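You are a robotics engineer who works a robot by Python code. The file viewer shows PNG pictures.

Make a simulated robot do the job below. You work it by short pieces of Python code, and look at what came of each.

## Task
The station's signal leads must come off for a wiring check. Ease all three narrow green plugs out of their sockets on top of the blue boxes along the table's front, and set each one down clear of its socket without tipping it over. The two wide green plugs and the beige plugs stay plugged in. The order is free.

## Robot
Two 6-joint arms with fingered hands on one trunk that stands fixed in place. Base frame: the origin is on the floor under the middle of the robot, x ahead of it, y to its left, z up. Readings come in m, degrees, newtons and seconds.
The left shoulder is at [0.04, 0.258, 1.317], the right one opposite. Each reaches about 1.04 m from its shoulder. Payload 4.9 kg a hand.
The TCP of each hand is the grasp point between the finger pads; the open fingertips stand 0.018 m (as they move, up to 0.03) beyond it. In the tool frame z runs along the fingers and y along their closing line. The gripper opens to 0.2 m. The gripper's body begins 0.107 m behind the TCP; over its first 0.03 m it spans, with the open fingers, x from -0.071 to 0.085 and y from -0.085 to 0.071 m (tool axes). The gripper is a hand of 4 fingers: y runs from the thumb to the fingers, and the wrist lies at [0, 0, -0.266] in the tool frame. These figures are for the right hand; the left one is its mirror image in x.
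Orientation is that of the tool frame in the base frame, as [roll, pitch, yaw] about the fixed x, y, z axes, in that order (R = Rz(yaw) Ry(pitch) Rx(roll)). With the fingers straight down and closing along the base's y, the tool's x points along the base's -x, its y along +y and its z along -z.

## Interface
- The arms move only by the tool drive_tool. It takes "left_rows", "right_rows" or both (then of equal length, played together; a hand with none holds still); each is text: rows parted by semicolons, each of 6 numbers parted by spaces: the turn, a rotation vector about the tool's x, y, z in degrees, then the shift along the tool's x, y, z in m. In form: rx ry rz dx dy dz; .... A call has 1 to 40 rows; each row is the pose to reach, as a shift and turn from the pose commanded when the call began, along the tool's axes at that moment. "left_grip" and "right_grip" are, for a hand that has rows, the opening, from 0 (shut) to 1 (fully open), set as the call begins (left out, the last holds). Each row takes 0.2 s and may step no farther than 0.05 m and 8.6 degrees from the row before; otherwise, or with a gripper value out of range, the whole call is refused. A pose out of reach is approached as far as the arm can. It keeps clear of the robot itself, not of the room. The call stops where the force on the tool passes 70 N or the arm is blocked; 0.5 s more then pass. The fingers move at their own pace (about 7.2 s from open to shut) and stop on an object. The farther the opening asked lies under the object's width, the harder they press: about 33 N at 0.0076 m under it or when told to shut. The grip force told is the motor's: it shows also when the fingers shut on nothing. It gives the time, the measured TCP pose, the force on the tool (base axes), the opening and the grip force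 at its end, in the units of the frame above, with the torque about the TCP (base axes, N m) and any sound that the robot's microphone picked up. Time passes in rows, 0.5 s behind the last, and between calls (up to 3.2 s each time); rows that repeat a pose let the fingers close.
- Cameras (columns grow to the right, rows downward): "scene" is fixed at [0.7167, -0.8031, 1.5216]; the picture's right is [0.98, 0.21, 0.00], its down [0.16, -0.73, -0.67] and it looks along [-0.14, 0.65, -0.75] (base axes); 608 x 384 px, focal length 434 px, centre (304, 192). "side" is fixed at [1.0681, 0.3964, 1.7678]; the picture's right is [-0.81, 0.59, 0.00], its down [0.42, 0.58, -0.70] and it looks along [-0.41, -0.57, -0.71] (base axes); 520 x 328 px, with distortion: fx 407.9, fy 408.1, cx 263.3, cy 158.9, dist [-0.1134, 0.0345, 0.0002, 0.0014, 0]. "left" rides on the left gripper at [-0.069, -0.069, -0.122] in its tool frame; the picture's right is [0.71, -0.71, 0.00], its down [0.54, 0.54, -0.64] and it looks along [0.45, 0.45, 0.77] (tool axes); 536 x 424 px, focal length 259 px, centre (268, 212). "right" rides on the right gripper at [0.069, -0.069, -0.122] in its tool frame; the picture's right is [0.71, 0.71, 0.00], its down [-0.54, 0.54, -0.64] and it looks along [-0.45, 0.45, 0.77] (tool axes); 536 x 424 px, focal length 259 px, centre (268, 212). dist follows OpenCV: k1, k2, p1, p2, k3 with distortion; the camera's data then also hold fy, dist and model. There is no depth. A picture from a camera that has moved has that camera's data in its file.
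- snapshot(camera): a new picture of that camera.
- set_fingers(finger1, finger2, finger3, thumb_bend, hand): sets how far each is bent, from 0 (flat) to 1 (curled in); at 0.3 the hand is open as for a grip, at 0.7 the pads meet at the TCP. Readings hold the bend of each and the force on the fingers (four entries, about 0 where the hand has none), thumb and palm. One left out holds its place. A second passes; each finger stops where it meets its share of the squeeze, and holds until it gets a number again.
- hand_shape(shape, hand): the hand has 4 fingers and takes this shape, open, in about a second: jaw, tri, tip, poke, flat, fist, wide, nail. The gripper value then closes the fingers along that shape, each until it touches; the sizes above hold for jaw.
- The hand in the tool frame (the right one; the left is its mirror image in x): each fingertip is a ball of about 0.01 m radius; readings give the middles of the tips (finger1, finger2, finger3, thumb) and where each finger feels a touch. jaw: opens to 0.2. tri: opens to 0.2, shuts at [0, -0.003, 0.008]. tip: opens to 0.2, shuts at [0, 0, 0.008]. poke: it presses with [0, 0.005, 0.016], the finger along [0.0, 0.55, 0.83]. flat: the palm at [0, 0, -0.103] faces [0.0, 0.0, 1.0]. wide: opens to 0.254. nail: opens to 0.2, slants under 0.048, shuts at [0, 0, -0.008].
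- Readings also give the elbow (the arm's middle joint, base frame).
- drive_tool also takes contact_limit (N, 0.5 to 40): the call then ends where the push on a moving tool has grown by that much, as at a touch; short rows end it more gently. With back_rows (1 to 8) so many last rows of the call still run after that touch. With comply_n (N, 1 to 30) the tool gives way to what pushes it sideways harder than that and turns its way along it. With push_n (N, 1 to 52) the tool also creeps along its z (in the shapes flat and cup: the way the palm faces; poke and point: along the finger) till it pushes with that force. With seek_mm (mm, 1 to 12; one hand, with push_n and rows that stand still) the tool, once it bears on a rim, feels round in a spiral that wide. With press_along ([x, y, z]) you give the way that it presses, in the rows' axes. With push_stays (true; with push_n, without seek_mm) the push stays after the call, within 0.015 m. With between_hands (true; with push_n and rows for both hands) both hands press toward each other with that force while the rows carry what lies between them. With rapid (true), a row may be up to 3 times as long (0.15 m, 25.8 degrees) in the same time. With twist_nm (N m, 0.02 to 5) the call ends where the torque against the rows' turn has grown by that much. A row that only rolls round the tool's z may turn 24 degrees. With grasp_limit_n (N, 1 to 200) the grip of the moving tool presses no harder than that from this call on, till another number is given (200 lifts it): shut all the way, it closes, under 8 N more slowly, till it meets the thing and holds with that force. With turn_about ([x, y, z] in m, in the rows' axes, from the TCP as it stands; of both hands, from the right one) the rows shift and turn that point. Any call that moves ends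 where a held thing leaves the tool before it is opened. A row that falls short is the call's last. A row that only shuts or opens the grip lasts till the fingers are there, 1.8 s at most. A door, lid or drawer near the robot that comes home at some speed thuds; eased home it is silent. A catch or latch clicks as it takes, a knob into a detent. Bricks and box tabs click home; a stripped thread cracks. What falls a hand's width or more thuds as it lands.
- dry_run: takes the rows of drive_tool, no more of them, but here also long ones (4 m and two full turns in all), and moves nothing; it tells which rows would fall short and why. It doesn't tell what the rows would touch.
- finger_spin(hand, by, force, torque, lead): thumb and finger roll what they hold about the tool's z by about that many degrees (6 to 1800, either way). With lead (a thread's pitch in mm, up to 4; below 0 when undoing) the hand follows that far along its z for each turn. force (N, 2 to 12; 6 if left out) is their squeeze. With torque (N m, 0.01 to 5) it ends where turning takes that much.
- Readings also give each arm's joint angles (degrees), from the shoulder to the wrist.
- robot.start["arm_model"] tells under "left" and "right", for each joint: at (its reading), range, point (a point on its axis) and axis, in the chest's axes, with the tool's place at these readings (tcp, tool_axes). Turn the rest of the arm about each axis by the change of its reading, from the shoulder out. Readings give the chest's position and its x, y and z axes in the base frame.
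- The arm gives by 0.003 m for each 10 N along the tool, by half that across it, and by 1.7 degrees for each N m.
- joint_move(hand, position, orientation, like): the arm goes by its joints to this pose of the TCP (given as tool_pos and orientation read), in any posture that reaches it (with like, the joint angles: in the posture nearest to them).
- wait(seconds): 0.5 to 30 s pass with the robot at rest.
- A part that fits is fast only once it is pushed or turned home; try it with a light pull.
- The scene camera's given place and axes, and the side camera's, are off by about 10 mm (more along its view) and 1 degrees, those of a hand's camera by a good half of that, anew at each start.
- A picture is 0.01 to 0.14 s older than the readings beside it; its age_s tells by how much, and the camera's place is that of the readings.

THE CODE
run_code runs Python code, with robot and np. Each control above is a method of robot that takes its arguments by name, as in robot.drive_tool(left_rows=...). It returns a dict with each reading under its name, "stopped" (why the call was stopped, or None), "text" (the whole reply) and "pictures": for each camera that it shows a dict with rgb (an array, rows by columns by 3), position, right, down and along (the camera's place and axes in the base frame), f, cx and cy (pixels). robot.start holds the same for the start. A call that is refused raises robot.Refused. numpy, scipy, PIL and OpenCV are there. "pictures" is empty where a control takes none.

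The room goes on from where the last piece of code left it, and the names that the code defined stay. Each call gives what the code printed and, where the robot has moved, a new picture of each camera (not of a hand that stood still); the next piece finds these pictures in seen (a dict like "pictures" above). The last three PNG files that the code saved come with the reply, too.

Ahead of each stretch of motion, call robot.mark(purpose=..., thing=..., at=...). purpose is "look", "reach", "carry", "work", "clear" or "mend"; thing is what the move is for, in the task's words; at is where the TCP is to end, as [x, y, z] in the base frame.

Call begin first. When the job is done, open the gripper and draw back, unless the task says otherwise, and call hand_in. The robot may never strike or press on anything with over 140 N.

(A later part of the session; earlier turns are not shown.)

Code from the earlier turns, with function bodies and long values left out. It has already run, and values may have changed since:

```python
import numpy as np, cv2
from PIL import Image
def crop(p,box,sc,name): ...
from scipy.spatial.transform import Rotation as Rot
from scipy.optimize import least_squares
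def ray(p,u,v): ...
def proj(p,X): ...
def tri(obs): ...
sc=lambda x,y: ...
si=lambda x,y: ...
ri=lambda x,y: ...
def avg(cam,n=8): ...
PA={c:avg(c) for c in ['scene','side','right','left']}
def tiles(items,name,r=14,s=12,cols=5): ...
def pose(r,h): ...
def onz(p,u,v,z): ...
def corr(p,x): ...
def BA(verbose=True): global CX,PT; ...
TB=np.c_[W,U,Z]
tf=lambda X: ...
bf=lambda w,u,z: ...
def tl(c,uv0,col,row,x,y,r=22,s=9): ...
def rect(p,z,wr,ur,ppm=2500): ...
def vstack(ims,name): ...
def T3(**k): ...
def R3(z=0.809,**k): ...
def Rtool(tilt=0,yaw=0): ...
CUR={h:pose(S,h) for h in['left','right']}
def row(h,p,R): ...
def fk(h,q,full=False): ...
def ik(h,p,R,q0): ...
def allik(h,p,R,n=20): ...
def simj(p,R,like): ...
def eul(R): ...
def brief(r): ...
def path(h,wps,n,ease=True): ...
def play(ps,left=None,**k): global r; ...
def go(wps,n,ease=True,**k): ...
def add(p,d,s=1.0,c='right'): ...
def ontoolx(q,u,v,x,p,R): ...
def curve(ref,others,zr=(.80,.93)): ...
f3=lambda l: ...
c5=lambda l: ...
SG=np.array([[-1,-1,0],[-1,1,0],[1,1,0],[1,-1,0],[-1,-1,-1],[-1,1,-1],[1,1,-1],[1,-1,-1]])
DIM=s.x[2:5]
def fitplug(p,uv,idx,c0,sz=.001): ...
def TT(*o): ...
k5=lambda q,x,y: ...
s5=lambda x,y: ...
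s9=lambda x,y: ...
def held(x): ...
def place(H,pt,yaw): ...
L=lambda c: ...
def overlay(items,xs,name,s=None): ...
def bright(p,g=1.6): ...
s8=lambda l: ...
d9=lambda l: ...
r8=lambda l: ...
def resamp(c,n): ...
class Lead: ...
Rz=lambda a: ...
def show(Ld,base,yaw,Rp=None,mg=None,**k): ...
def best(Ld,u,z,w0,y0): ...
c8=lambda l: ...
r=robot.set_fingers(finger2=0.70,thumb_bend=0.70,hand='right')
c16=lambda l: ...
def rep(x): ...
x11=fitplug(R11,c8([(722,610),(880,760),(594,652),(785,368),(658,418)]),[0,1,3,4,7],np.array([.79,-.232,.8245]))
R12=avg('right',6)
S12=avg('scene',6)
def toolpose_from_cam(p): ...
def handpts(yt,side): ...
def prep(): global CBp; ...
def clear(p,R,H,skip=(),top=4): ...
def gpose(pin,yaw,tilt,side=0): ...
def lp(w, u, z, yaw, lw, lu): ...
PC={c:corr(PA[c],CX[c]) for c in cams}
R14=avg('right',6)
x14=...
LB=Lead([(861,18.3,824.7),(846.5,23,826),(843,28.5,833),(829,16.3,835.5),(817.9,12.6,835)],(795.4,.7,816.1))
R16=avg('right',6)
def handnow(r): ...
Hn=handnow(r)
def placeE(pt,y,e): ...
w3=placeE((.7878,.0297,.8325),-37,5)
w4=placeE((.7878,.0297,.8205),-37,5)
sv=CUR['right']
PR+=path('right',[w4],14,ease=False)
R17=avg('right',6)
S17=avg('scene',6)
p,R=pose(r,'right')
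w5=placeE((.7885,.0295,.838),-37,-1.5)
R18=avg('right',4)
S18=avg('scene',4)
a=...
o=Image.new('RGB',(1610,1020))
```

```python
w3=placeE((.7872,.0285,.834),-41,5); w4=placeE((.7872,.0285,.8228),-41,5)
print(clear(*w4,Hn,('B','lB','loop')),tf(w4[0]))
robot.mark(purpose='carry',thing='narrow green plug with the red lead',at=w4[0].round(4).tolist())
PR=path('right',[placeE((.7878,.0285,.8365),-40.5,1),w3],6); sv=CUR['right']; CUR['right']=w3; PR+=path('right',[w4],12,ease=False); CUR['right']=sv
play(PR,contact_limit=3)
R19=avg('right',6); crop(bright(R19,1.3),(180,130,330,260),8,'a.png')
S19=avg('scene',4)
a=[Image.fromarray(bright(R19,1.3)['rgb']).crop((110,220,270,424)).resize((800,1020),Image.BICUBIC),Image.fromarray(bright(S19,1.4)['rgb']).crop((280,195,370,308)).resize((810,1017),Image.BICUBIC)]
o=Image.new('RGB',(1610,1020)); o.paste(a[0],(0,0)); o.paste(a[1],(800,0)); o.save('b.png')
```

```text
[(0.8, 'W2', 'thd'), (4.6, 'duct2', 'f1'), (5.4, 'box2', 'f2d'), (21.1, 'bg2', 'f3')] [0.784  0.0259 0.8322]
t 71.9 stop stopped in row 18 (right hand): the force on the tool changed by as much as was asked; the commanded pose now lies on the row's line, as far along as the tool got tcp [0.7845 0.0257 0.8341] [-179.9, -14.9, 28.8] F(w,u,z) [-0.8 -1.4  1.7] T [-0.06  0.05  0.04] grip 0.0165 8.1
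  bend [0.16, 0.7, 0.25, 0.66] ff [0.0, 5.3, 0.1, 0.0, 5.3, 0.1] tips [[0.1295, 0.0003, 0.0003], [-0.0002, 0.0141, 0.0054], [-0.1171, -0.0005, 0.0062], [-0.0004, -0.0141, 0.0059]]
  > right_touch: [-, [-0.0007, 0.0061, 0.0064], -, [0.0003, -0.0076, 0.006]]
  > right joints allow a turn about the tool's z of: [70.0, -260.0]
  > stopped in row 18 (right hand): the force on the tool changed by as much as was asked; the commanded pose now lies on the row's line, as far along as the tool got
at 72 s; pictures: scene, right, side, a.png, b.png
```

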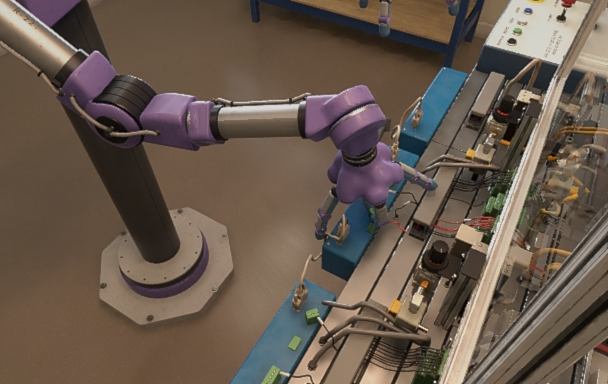

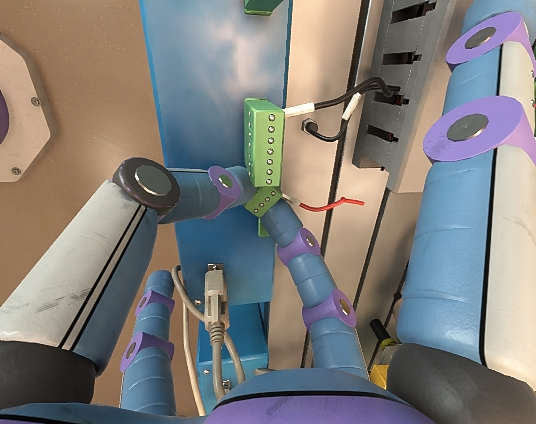

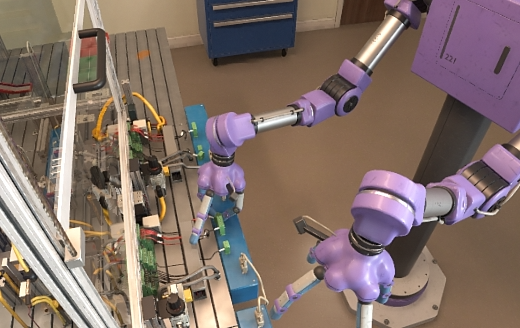

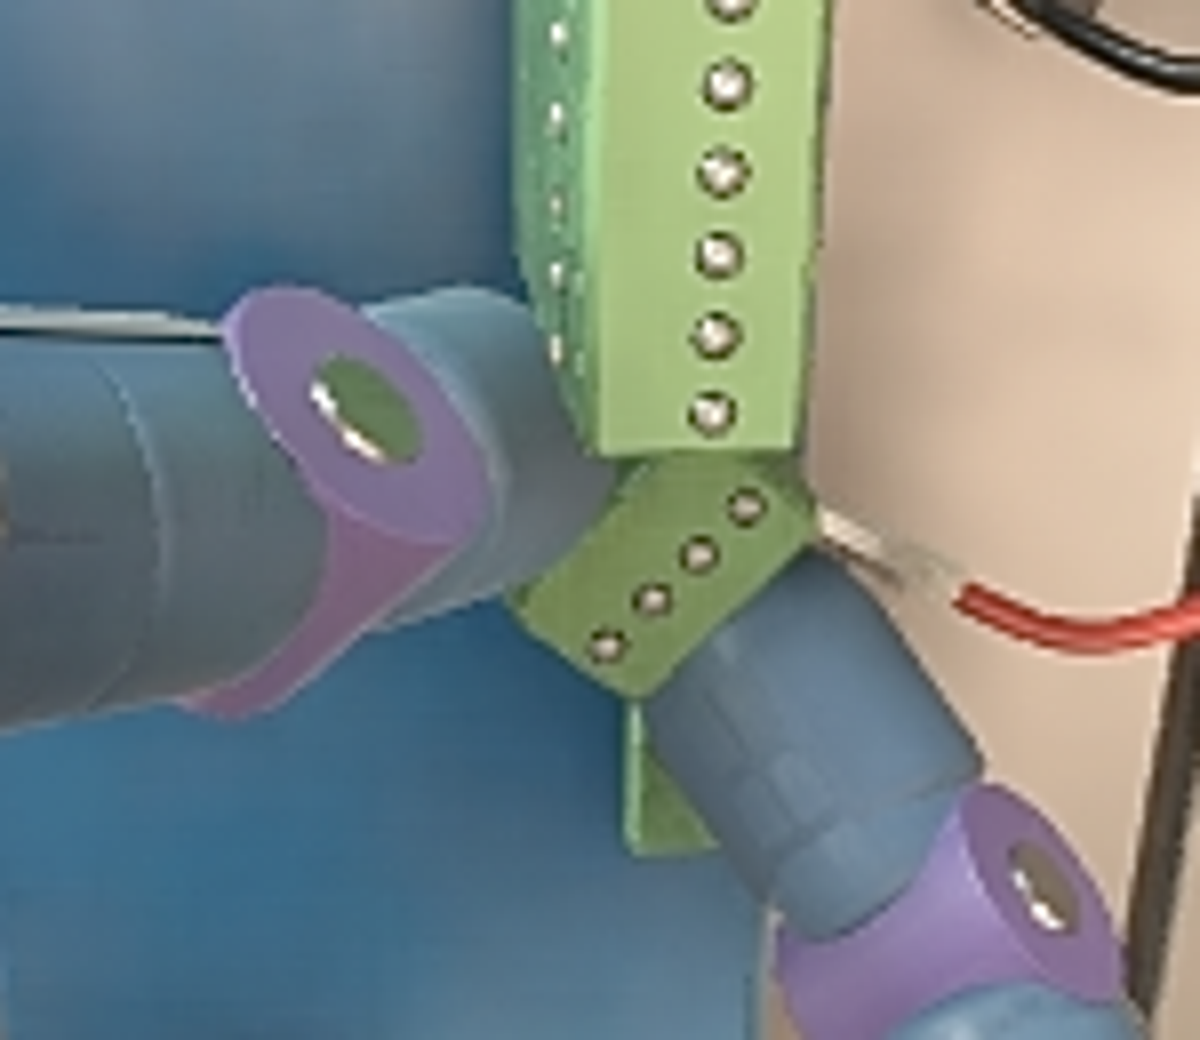

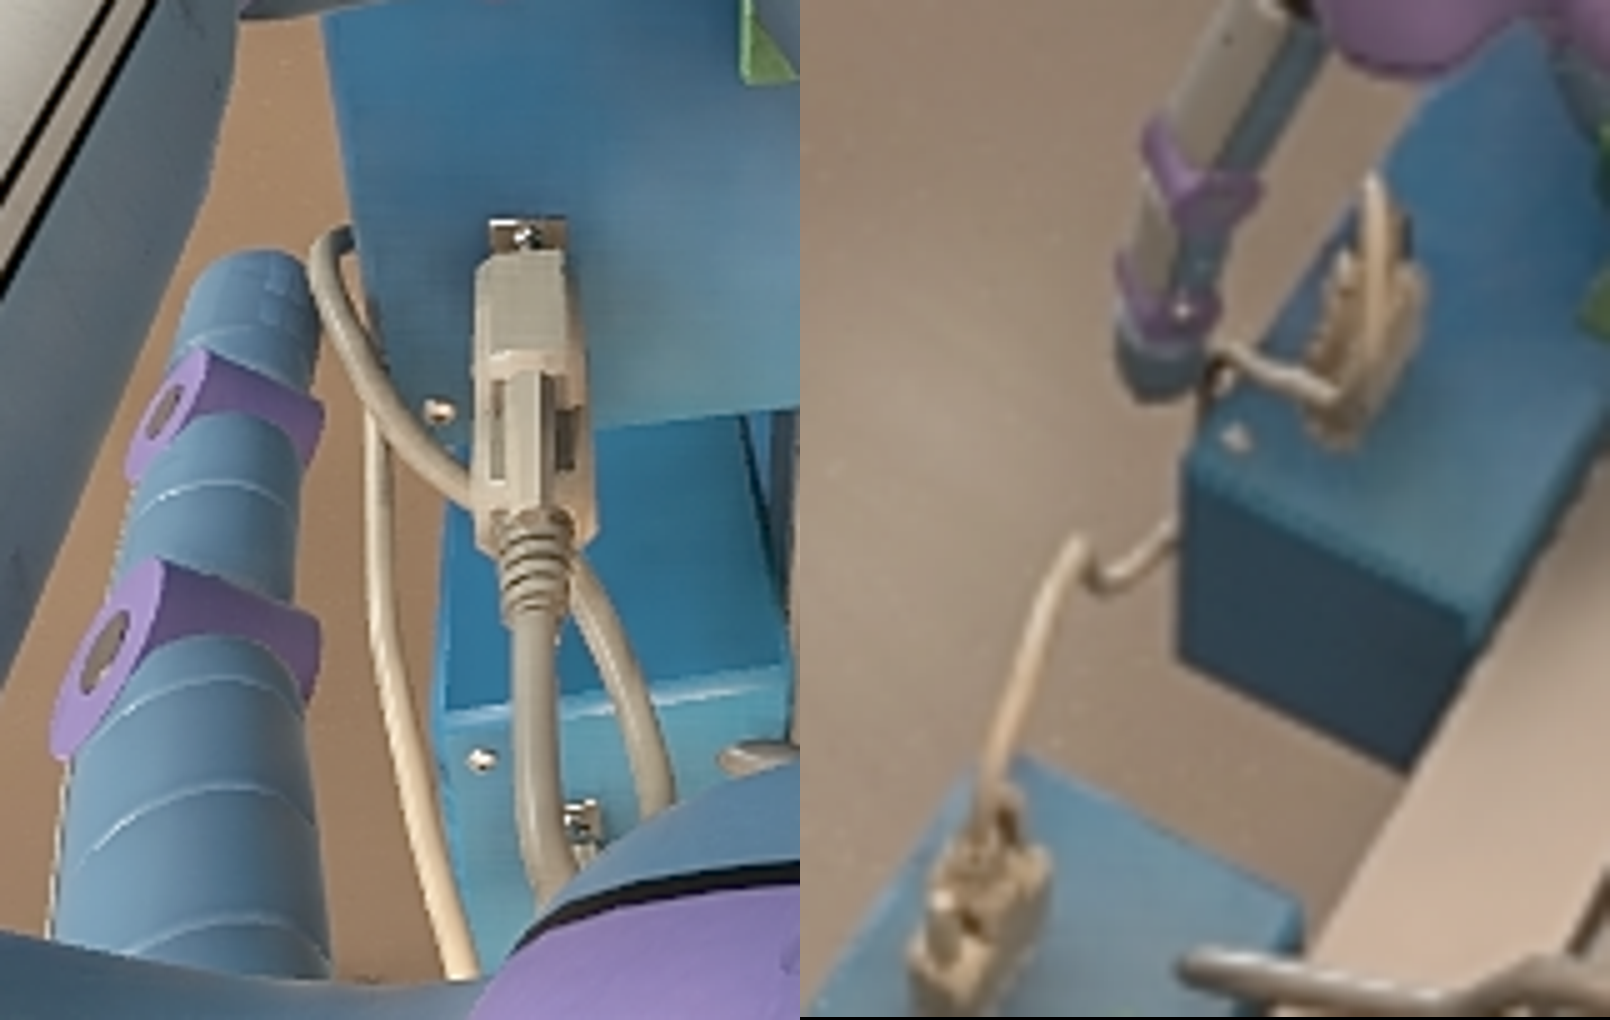

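```python
CUR['right']=(np.r_[w4[0][:2],CUR['right'][0][2]],w4[1])
robot.mark(purpose='clear',thing='narrow green plug with the red lead',at=(CUR['right'][0]+[0,0,.05]).round(4).tolist())
play([CUR['right']]*2,right_grip=0.023/0.2)
R20=avg('right',6); crop(bright(R20,1.3),(180,130,330,260),8,'a.png')
crop(bright(avg('scene',4)),(320,170,420,260),12,'c.png')
```

```text
t 73.2 stop None tcp [0.7847 0.0259 0.8337] [-179.9, -15.1, 28.8] F(w,u,z) [-0.2  0.   0.3] T [ 0.05 -0.    0.02] grip 0.0231 0.1
  bend [0.0, 0.65, 0.0, 0.65] ff [0.0, 0.0, 0.0, 0.0, 0.1, 0.1] tips [[0.1454, 0.0002, -0.0142], [-0.0002, 0.0207, 0.0078], [-0.1458, 0.0001, -0.0128], [-0.0001, -0.0209, 0.0078]]
  > left_mean force: [-0.24, 0.09, 0.12]
  > right_mean force: [-0.35, -0.06, 0.48]
  > right joints allow a turn about the tool's z of: [70.0, -260.0]
at 73 s; pictures: scene, right, side, a.png, c.png
```

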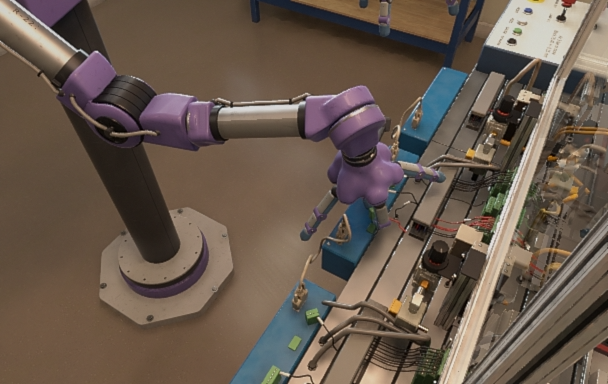

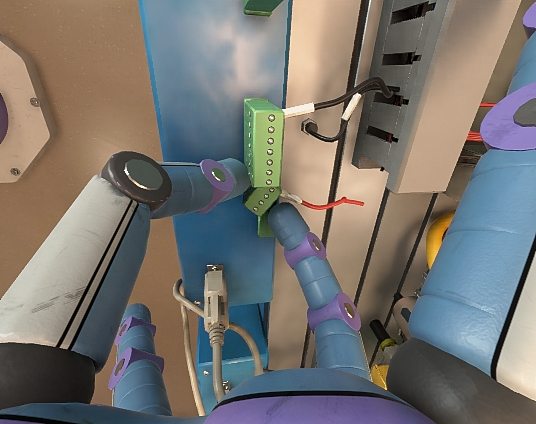

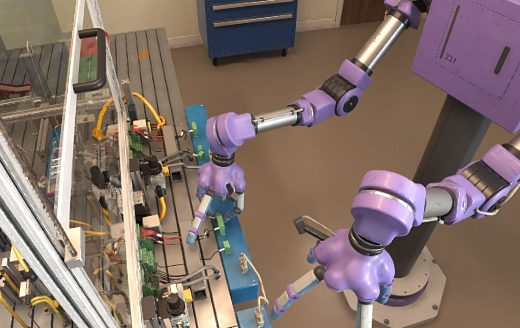

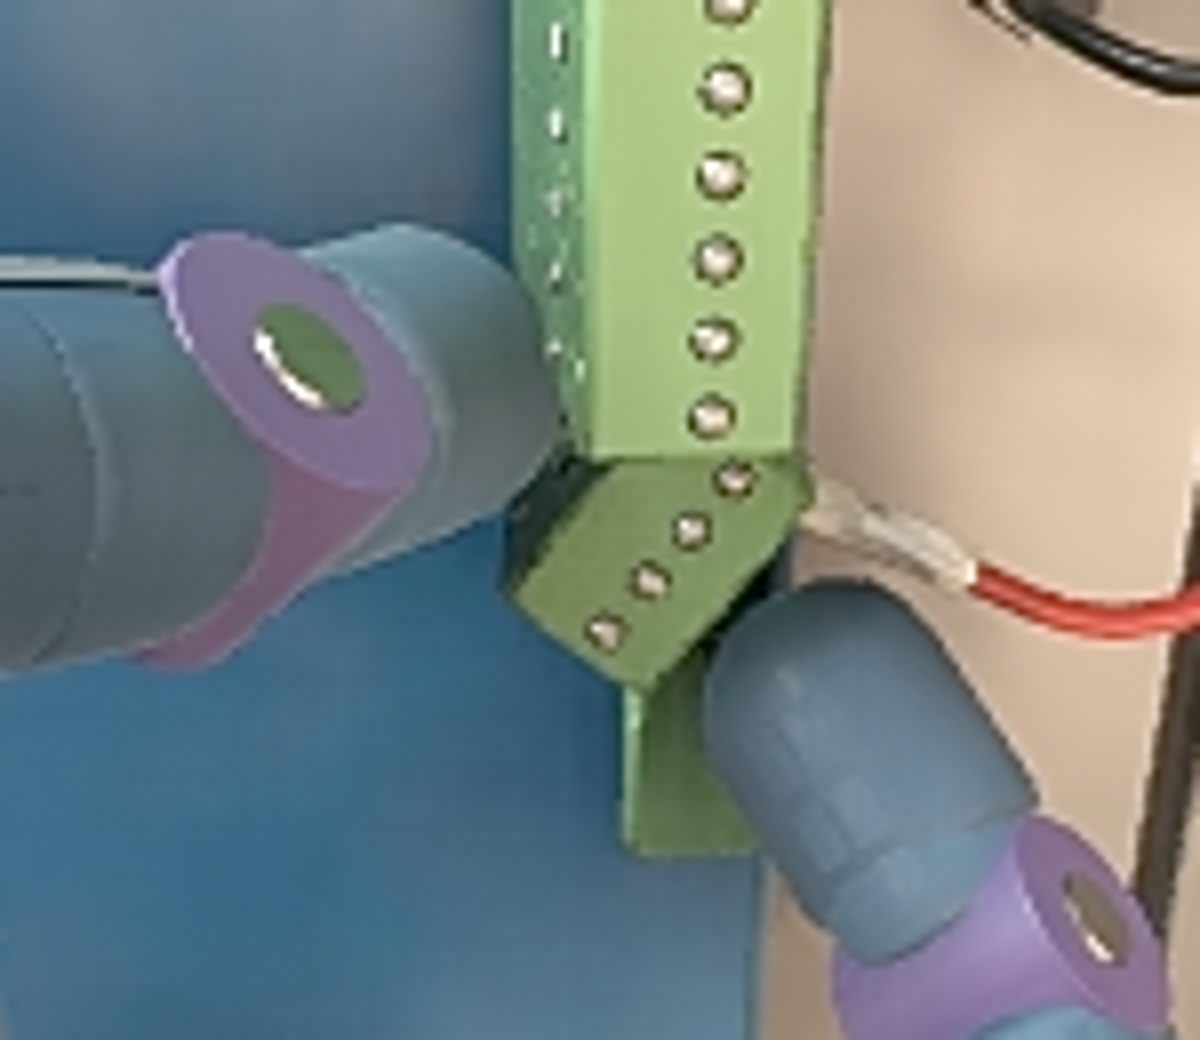

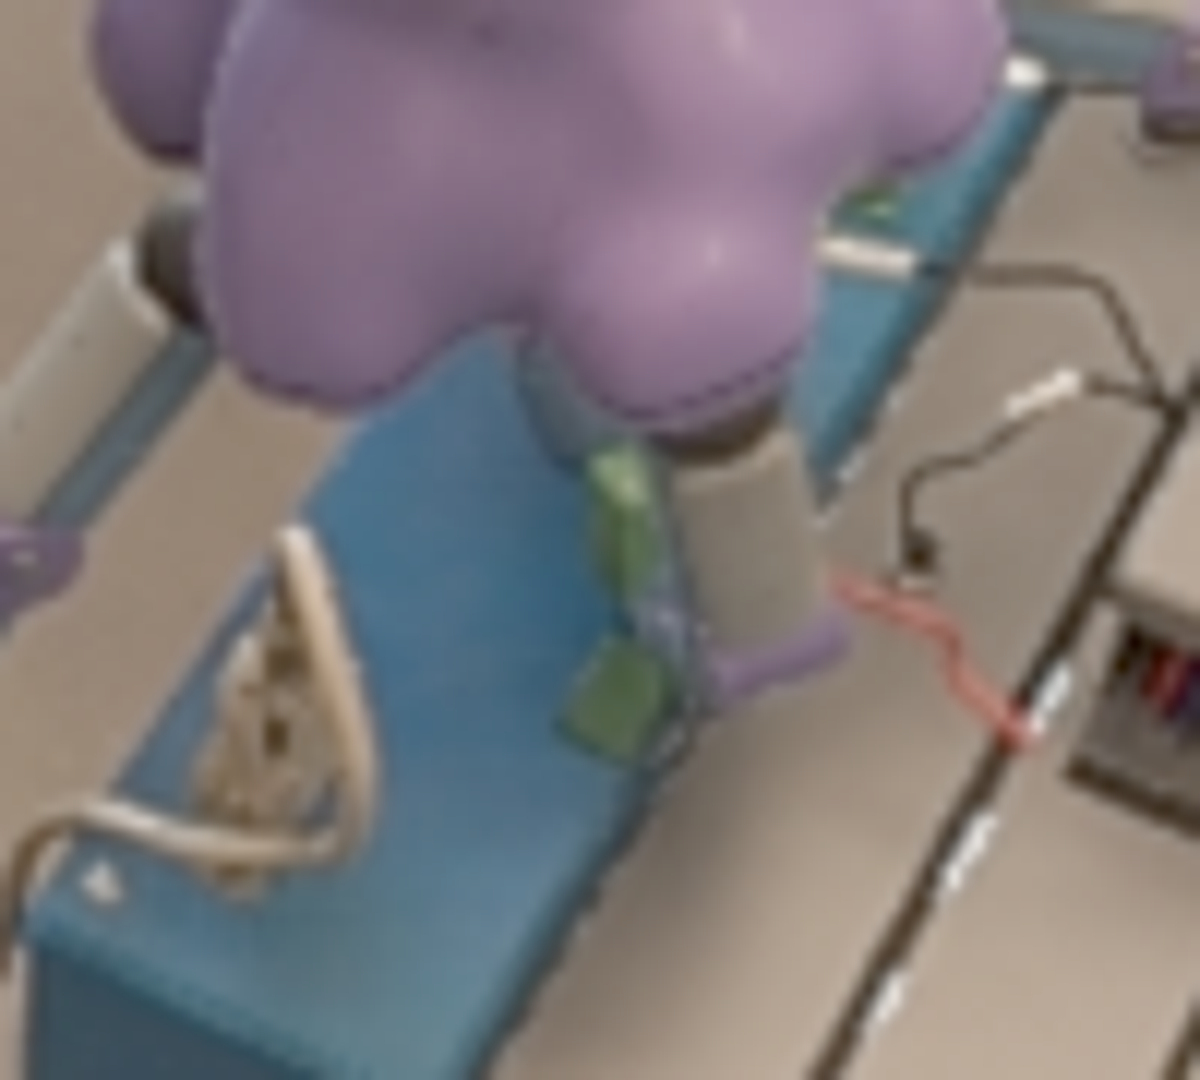

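```python
p,R=CUR['right']
go([(p+bf(-.0012,-.0014,.012),R),(p+bf(-.002,-.002,.05),R)],9)
R21=avg('right',6); S21=avg('scene',6); D21=avg('side',6)
xg=np.array([.787,.0305,.8237,0,0,np.radians(-37)])
overlay([(R21,'right',30),(S21,'scene',15),(D21,'side',15)],[xg,np.array([.7954,.0007,.8306,0,0,0])],'a.png')
```

```text
t 75.3 stop None tcp [0.7803 0.0246 0.8835] [-179.9, -15.1, 28.8] F(w,u,z) [ 0.5 -0.8  0.5] T [-0.01 -0.    0.03] grip 0.0231 0.0
  bend [0.0, 0.65, 0.0, 0.65] ff [0.1, 0.0, 0.0, 0.0, 0.0, 0.0] tips [[0.1459, 0.0007, -0.0134], [-0.0002, 0.0207, 0.0078], [-0.1458, 0.0001, -0.0128], [-0.0001, -0.0209, 0.0078]]
  > right joints allow a turn about the tool's z of: [70.0, -270.0]
right origin 228 133 scale 9
scene origin 359 198 scale 18
side origin 203 202 scale 18
at 75 s; pictures: scene, right, side, a.png
```

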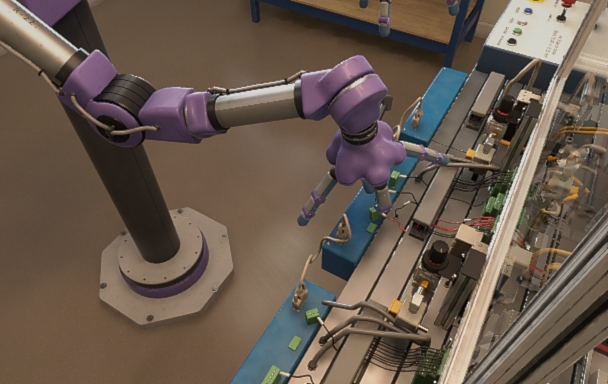

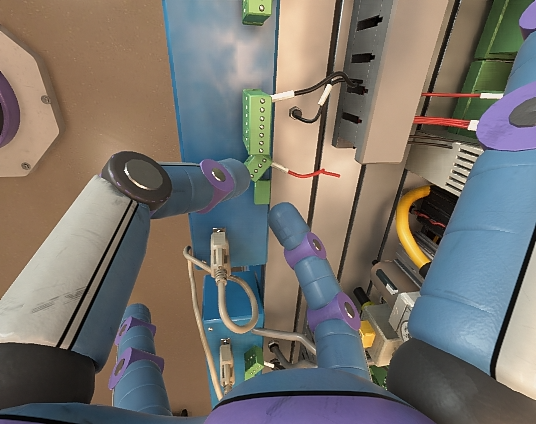

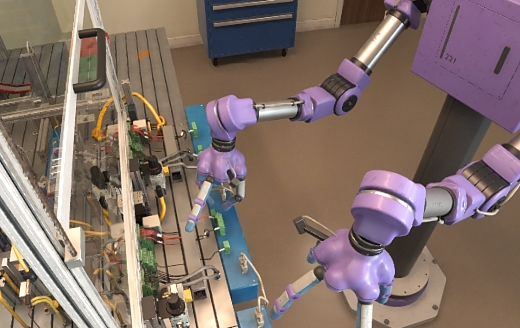

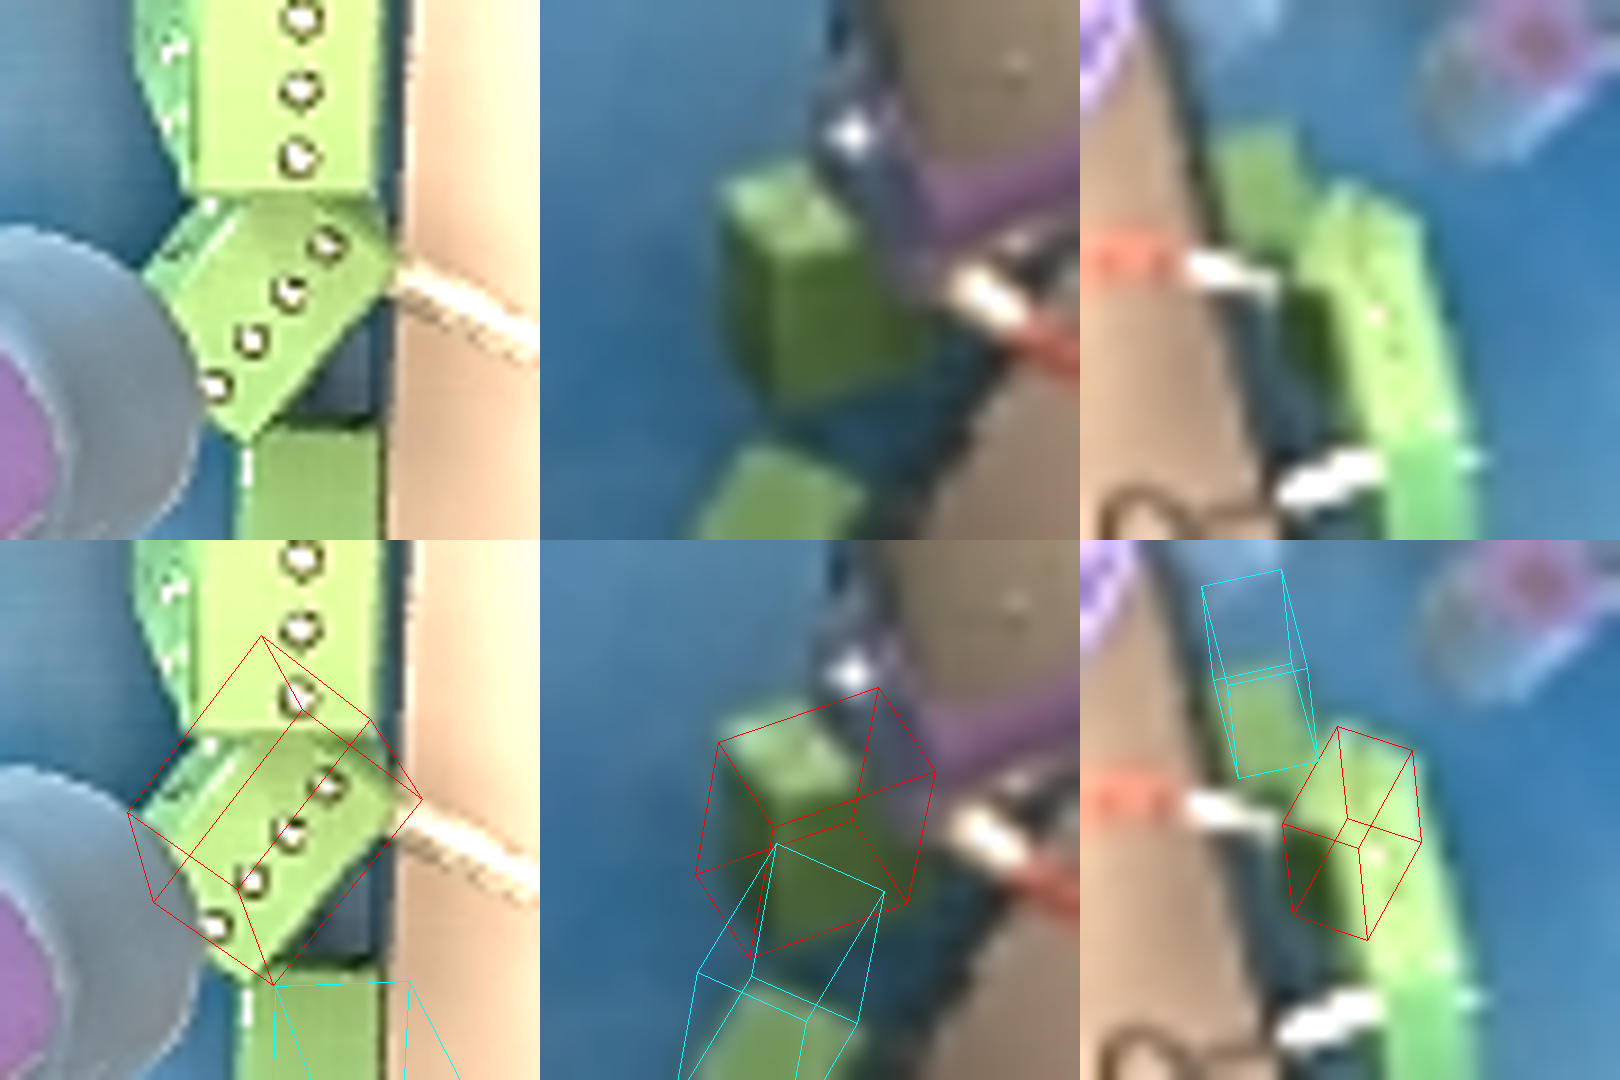

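```python
def fitmulti(views,x0):
    def f(x):
        o=[]
        for j,(p,c,uv,idx,s) in enumerate(views):
            o+=list(((proj(corr(p,CX[c]),(x[:3]+Rot.from_rotvec(x[3:6]).apply(SG[idx]*DIM+[0,0,.01]))@TB.T)+x[6+2*j:8+2*j]-uv)/s).ravel())+list(x[6+2*j:8+2*j]/(1.5 if c=='right' else .4))
        o.append((x[2]-.8245)/.001); return np.array(o)
    s=least_squares(f,np.r_[x0,np.zeros(2*len(views))]); print(s.x[:3],s.fun.round(1)); rep(s.x[:6]); return s.x[:6]
tt=lambda o,k,l:np.array(l)/k+o
xB2=fitmulti([(R21,'right',tt((228,133),9,[(398,255),(247,443),(143,272)]),[2,3,4],.4),(S21,'scene',tt((359,198),18,[(180,190),(243,258),(248,415),(395,362),(182,335)]),[0,3,7,6,4],.5),(R20,'right',c8([(509,600),(810,497),(640,692),(502,520)]),[0,2,3,4],.6)],xg)
xA3=fitmulti([(R12,'right',tt((257,119),9,[(245,238),(398,415),(262,472),(115,300),(296,45),(172,108)]),[0,1,2,3,4,7],.4),(S12,'scene',tt((297,302),18,[(158,170),(362,102),(405,240),(190,300),(200,420)]),[0,1,2,3,7],.5)],x11)
print('socket B',tf(onz(PC['scene'],320+622/12,170+695/12,.8125)),'foot',tf(onz(PC['scene'],*tt((359,198),18,[(288,348)])[0],.8105)))
Rb=Rot.from_rotvec(xB2[3:]); show(LB,((xB2[:3]+Rb.apply([0,0,-.0145]))*1e3).round(1),-37,Rb.as_matrix());
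```

```text
[0.7874 0.0309 0.8247] [ 1.  -1.   0.8 -1.5 -1.5  2.6 -1.1 -0.1  0.6 -0.3 -0.2  0.2 -1.6  0.1
 -0.2 -0.1 -0.3  0.9  1.3 -0.6 -1.5  0.7 -0.1  0.8 -0.5  1.8  2.3 -3.8
 -0.5  1.3  0.2]
yaw, lean along, lean across [-37.6   0.1  -9.3] foot [0.7893 0.0295 0.8104]
  tip in plug frame [ 0.027  -0.0089  0.0474]
  tip in plug frame [-0.0139 -0.0058  0.0542]
[ 0.7895 -0.2287  0.8252] [ 0.5 -0.6 -0.9  0.5  0.5 -0.3 -0.4  0.4  0.4 -0.9 -0.1  0.7 -0.1  0.9
 -0.2  0.4  0.   1.2  0.3 -0.7  1.  -0.5 -0.5 -0.1 -0.5 -0.2  0.7]
yaw, lean along, lean across [-41.7  -1.5  -2.8] foot [ 0.7898 -0.2294  0.8107]
  tip in plug frame [-0.1517  0.1834  0.0631]
  tip in plug frame [-0.1933  0.1835  0.0653]
socket B [0.7959 0.0017 0.8125] foot [0.7898 0.0312 0.8105]
[789.3  29.5 810.4] -37 F*1e3 [13.51  7.58 -3.34] M*1e3 [-228.6  401.     4.2] need mg*1e3 60.32
at 75 s; pictures: none, as the robot has not moved
```

```python
q21=corr(R21,CX['right']); q20=corr(R20,CX['right'])
for n,uv,z in [('W2',(195,192),.8528),('W2',(375,192),.8528),('sock',(243,428),.8125),('sock',(383,428),.8125),('top2',(398,255),.8355),('top3',(247,443),.8355),('bot4',(143,272),.809)]: print(n,tf(onz(q21,*tt((228,133),9,[uv])[0],z)))
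for n,uv,z in [('W2',(592,460),.8528),('W2',(795,455),.8528),('sock far',(628,855),.8125),('top2',(810,497),.8355),('top3',(640,692),.8355),('top0',(509,600),.8335)]: print(n,tf(onz(q20,*c8([uv])[0],z)))
print('seated B in R14', x14[:3], 'W2 corner', tf(onz(corr(R14,CX['right']),*c8([(1157,152)])[0],.8528)))
print(tf(CUR['right'][0]))
crop(bright(S21,1.3),(355,192,395,242),24,'a.png')
```

```text
W2 [0.7768 0.0465 0.8528]
W2 [0.7904 0.0463 0.8528]
sock [0.7862 0.0115 0.8125]
sock [0.8    0.0111 0.8125]
top2 [0.7959 0.0358 0.8355]
top3 [0.7834 0.0193 0.8355]
bot4 [0.777  0.0262 0.809 ]
W2 [0.7784 0.0461 0.8528]
W2 [0.7916 0.046  0.8528]
sock far [ 0.7876 -0.0118  0.8125]
top2 [0.7972 0.035  0.8355]
top3 [0.7847 0.0191 0.8355]
top0 [0.7748 0.0266 0.8335]
seated B in R14 [ 0.7946 -0.0001  0.8303] W2 corner [0.7919 0.0458 0.8528]
[0.782  0.0239 0.8841]
at 75 s; pictures: a.png
```

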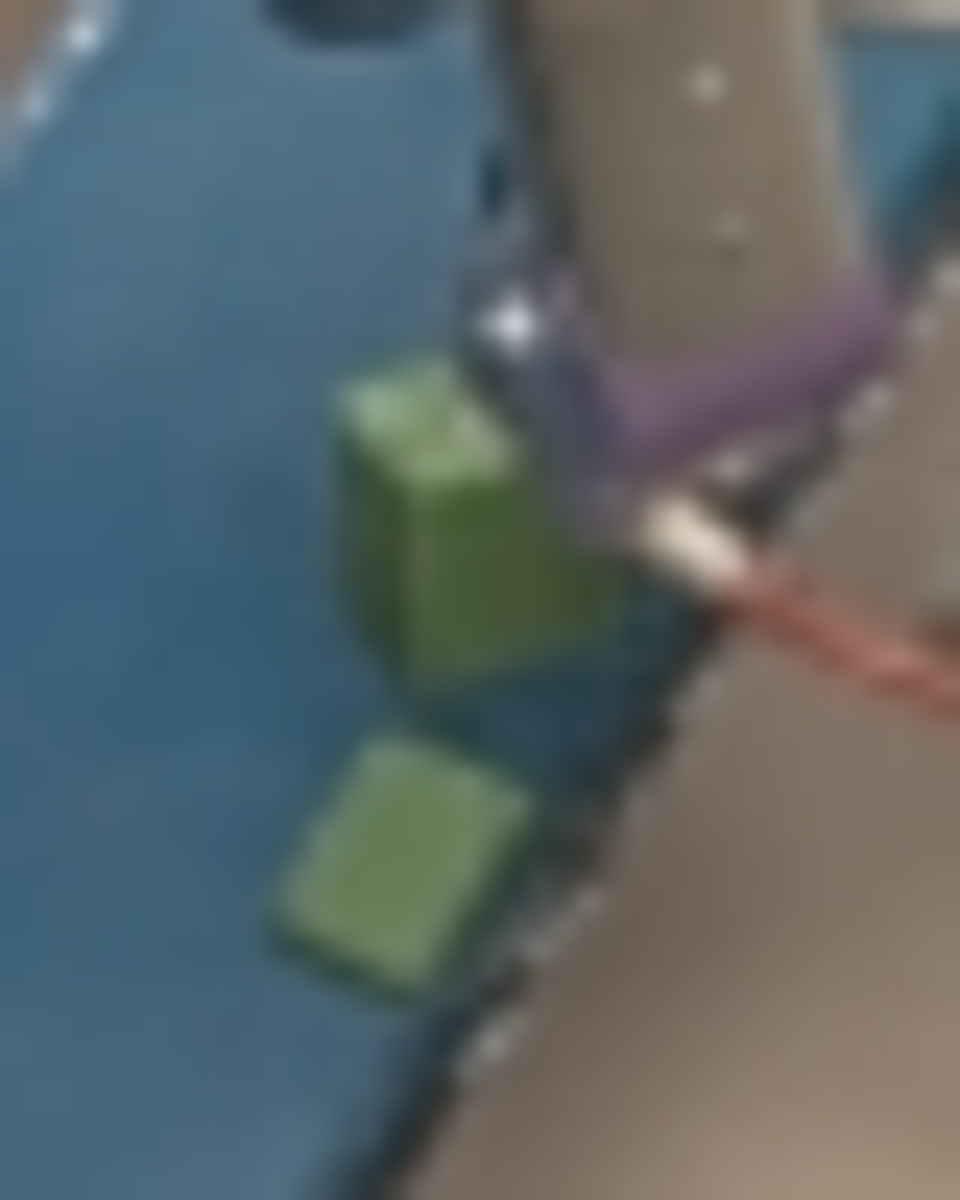

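```python
g1=gpose((.7830,.0267,.8262),-129.5,-15); g2=gpose((.7813,.0279,.8262),-129.5,-15)
print(clear(*g1,handpts(.021,[0]),('B','lB')),clear(*g2,handpts(.0141,[0,.13,.26]),('B','lB')))
robot.mark(purpose='mend',thing='narrow green plug with the red lead',at=g2[0].round(4).tolist())
go([g1],11,contact_limit=3)
if not r['stopped']:
    go([g2],4,right_grip=0.0,grasp_limit_n=8)
R22=avg('right',6); crop(bright(R22,1.3),(180,130,380,260),8,'a.png')
crop(bright(avg('scene',4)),(320,170,420,260),12,'c.png')
```

```text
[(3.9, 'W2', 'thd'), (7.2, 'box2', 'f2d'), (22.1, 'loop', 'f30d'), (22.5, 'table', 'f2d')] [(2.9, 'duct2', 'f10.26d'), (3.1, 'W2', 'thd'), (7.2, 'box2', 'f2d'), (12.0, 'lW2', 'f10.26d')]
t 78.1 stop None tcp [0.7841 0.0251 0.8336] [-179.9, -15.4, 30.8] F(w,u,z) [ 0.4 -0.4 -1.3] T [-0.01 -0.03 -0.01] grip 0.0231 0.2
  bend [0.0, 0.65, 0.0, 0.65] ff [0.0, 0.1, 0.1, 0.1, 0.0, 0.1] tips [[0.1459, 0.0007, -0.0134], [-0.0002, 0.0207, 0.0078], [-0.1458, 0.0001, -0.0128], [-0.0001, -0.0209, 0.0078]]
  > right joints allow a turn about the tool's z of: [70.0, -260.0]
t 80.1 stop None tcp [0.781  0.0267 0.8336] [180.0, -15.4, 30.8] F(w,u,z) [ 0.7  0.5 -0.3] T [-0.    0.01  0.03] grip 0.0108 8.4
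  bend [0.24, 0.69, 0.24, 0.68] ff [0.1, 7.4, 0.0, 0.0, 7.3, 0.1] tips [[0.1191, 0.0011, 0.0051], [-0.0005, 0.0143, 0.0081], [-0.1187, 0.0002, 0.0058], [-0.0001, -0.0155, 0.008]]
  > right_touch: [-, [-0.0012, 0.0072, 0.009], -, [-0.0003, -0.007, 0.0072]]
  > right joints allow a turn about the tool's z of: [70.0, -260.0]
at 80 s; pictures: scene, right, side, a.png, c.png
```

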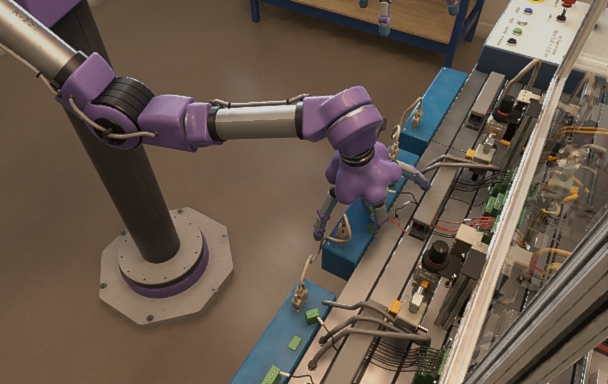

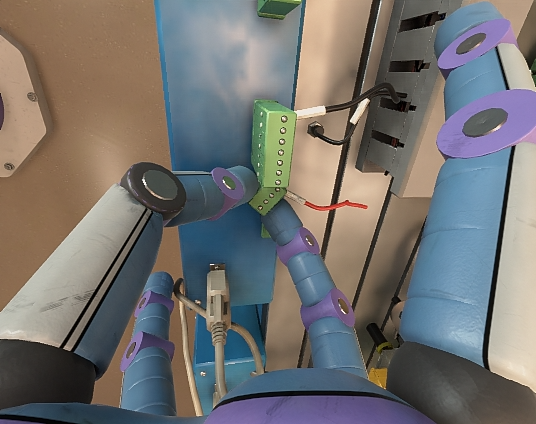

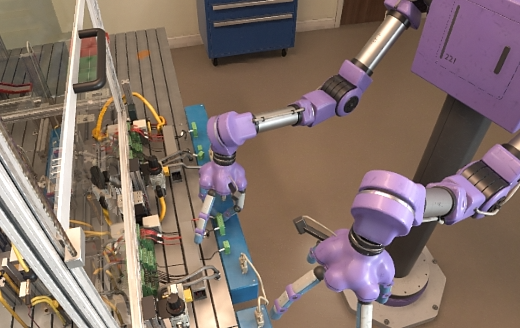

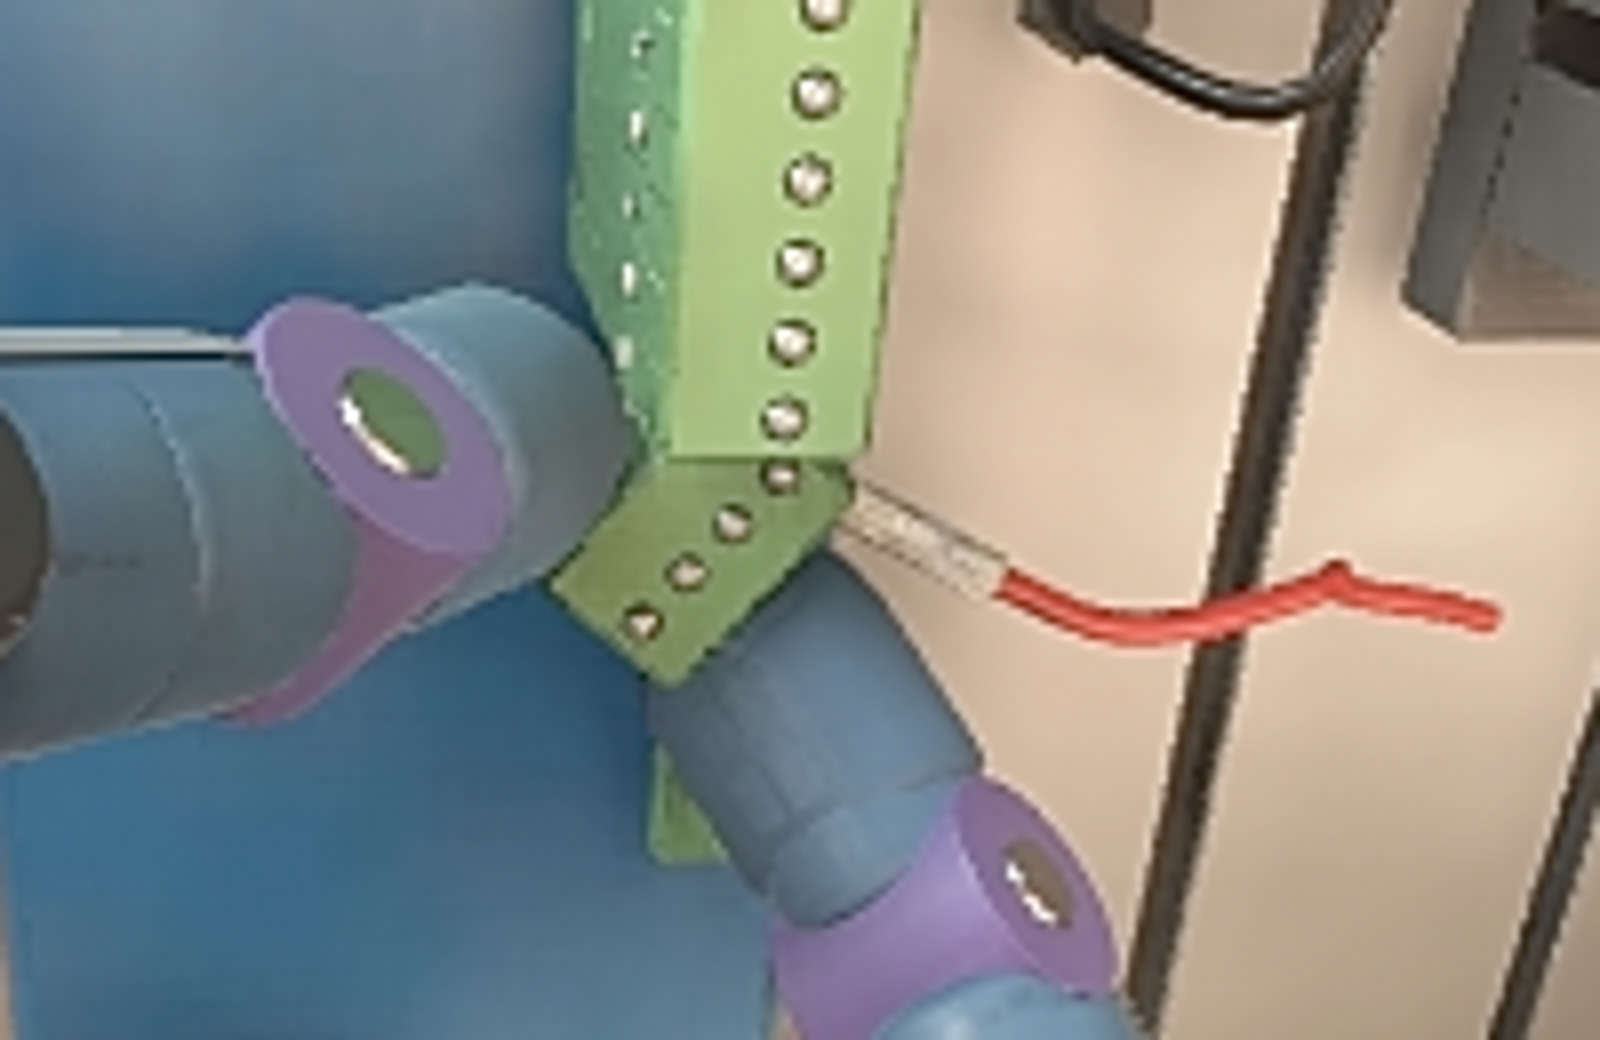

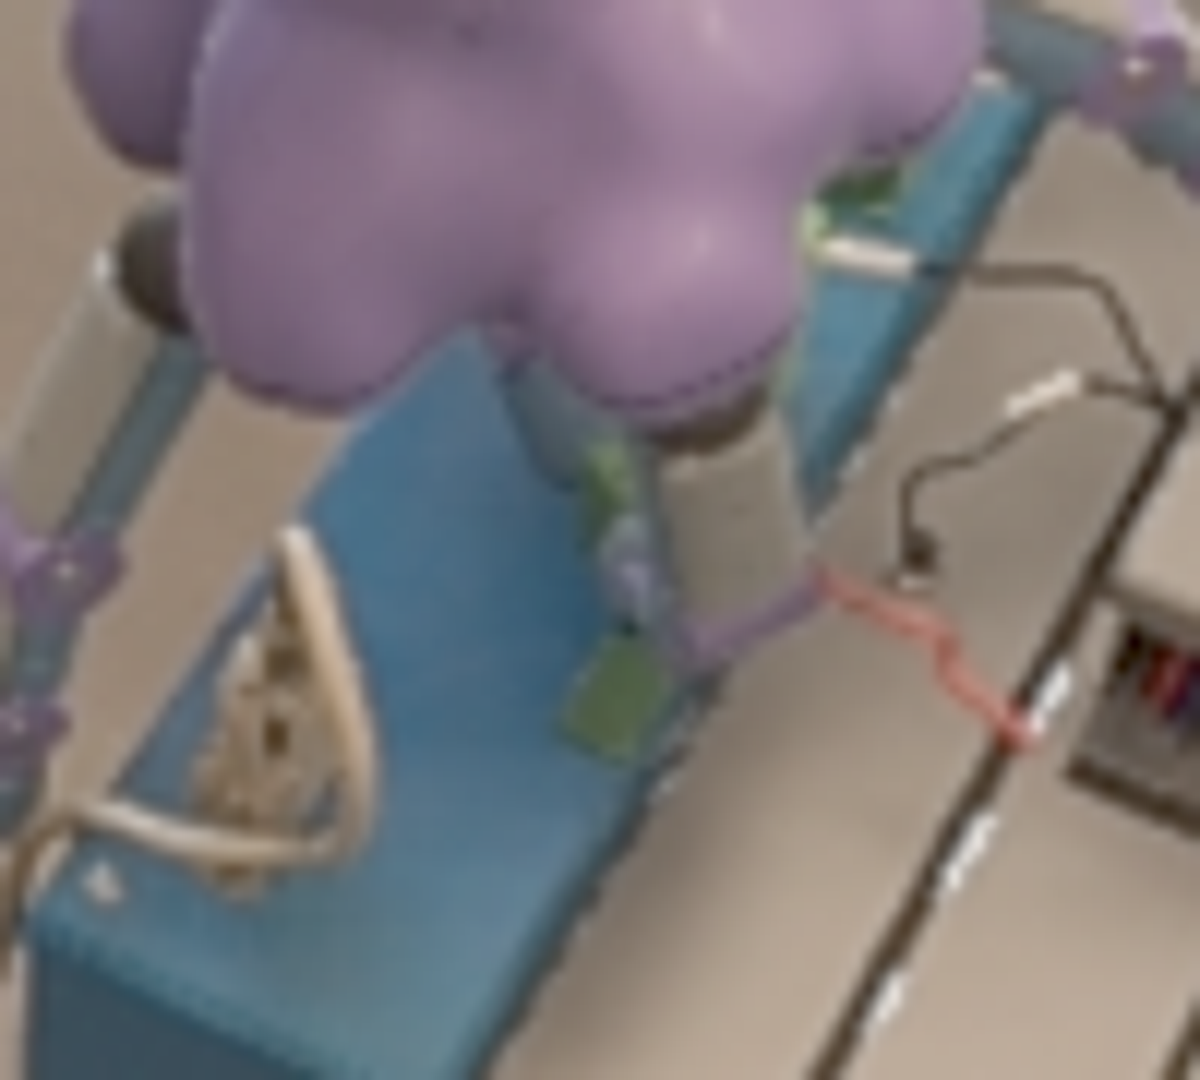

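```python
q22=corr(R22,CX['right'])
for n,uv,z in [('W2',(664,460),.8528),('W2',(867,459),.8528),('sock far',(652,862),.8125),('top2',(857,487),.8345),('top3',(674,690),.8345),('top0',(548,590),.8345),('sleeve',(1003,582),.829),('anchor',(1500,618),.8247)]: print(n,tf(onz(q22,*c8([uv])[0],z)))
x22=fitplug(R22,c8([(548,590),(857,487),(674,690)]),[0,2,3],np.array([.785,.031,.8243])); rep(x22)
p,R=pose(r,'right'); print([tf(p+R@v) for v in r['right_fingertips']])
```

```text
W2 [0.7781 0.045  0.8528]
W2 [0.7915 0.0449 0.8528]
sock far [ 0.7872 -0.0132  0.8125]
top2 [0.7965 0.0349 0.8345]
top3 [0.7836 0.0178 0.8345]
top0 [0.7734 0.0267 0.8345]
sleeve [0.8114 0.0239 0.829 ]
anchor [0.8603 0.0172 0.8247]
pinch pt [0.7847 0.0295 0.8246] rot about w,u,z [ -7.8  -1.1 -40. ] [ 0.1 -0.2 -0.5  0.4  0.4 -0.2  0.3]
yaw, lean along, lean across [-40.3  -6.8  -3.7] foot [0.7843 0.0276 0.8102]
  tip in plug frame [ 0.0132 -0.0028 -0.0001]
  tip in plug frame [-0.0165 -0.0028  0.002 ]
[array([0.856 , 0.1154, 0.8603]), array([0.793 , 0.0189, 0.8257]), array([ 0.709 , -0.0603,  0.7965]), array([0.7703, 0.0382, 0.8259])]
at 80 s; pictures: none, as the robot has not moved
```

```python
p,R=CUR['right']; p=p+bf(-.0022,.0003,0)
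go([(p,R)],3,contact_limit=3)
robot.mark(purpose='clear',thing='narrow green plug with the red lead',at=(p+[0,0,.05]).round(4).tolist())
play([CUR['right']]*2,right_grip=0.025/0.2)
R23a=avg('right',4)
go([(p+bf(-.0008,-.001,.012),R),(p+bf(-.001,-.001,.05),R)],9)
R23=avg('right',6); S23=avg('scene',6); D23=avg('side',6)
xg=np.array([.7838,.033,.8237,0,0,np.radians(-38)])
overlay([(R23,'right',30),(S23,'scene',15),(D23,'side',15)],[xg],'a.png')
crop(bright(R23a,1.3),(180,130,380,260),8,'b.png')
```

```text
t 81.0 stop None tcp [0.7793 0.0268 0.8338] [180.0, -15.4, 30.8] F(w,u,z) [ 0.5 -0.  -0.5] T [ 0.03 -0.01 -0.01] grip 0.0108 8.0
  bend [0.26, 0.68, 0.26, 0.68] ff [0.1, 7.6, 0.1, 0.1, 7.0, 0.0] tips [[0.1163, 0.0003, 0.0054], [-0.0005, 0.0143, 0.0081], [-0.1158, 0.0005, 0.0063], [-0.0001, -0.0155, 0.008]]
  > right_touch: [-, [-0.0005, 0.0066, 0.0075], -, [0.0001, -0.0065, 0.0069]]
  > right joints allow a turn about the tool's z of: [70.0, -260.0]
t 82.5 stop None tcp [0.779  0.0269 0.8338] [180.0, -15.4, 30.8] F(w,u,z) [ 0.1 -1.  -0.5] T [-0.    0.03  0.03] grip 0.0265 0.0
  bend [0.0, 0.65, 0.0, 0.65] ff [0.0, 0.0, 0.1, 0.1, 0.0, 0.1] tips [[0.1463, 0.0, -0.0132], [-0.0002, 0.0218, 0.0082], [-0.1453, 0.0, -0.0113], [-0.0001, -0.0214, 0.0078]]
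  > left_mean force: [-0.08, -0.07, 0.05]
  > right_mean force: [0.22, -0.27, -0.19]
  > right joints allow a turn about the tool's z of: [70.0, -260.0]
t 84.7 stop None tcp [0.7756 0.0256 0.8838] [180.0, -15.5, 30.8] F(w,u,z) [-0.  -0.8 -0.4] T [-0.02  0.02  0.02] grip 0.0265 0.0
  bend [0.0, 0.65, 0.0, 0.65] ff [0.1, 0.1, 0.1, 0.0, 0.0, 0.1] tips [[0.1439, -0.0004, -0.011], [-0.0002, 0.0218, 0.0082], [-0.1464, 0.0002, -0.0133], [-0.0001, -0.0214, 0.0078]]
  > right joints allow a turn about the tool's z of: [70.0, -270.0]
right origin 228 131 scale 9
scene origin 358 196 scale 18
side origin 204 203 scale 18
at 85 s; pictures: scene, right, side, a.png, b.png
```

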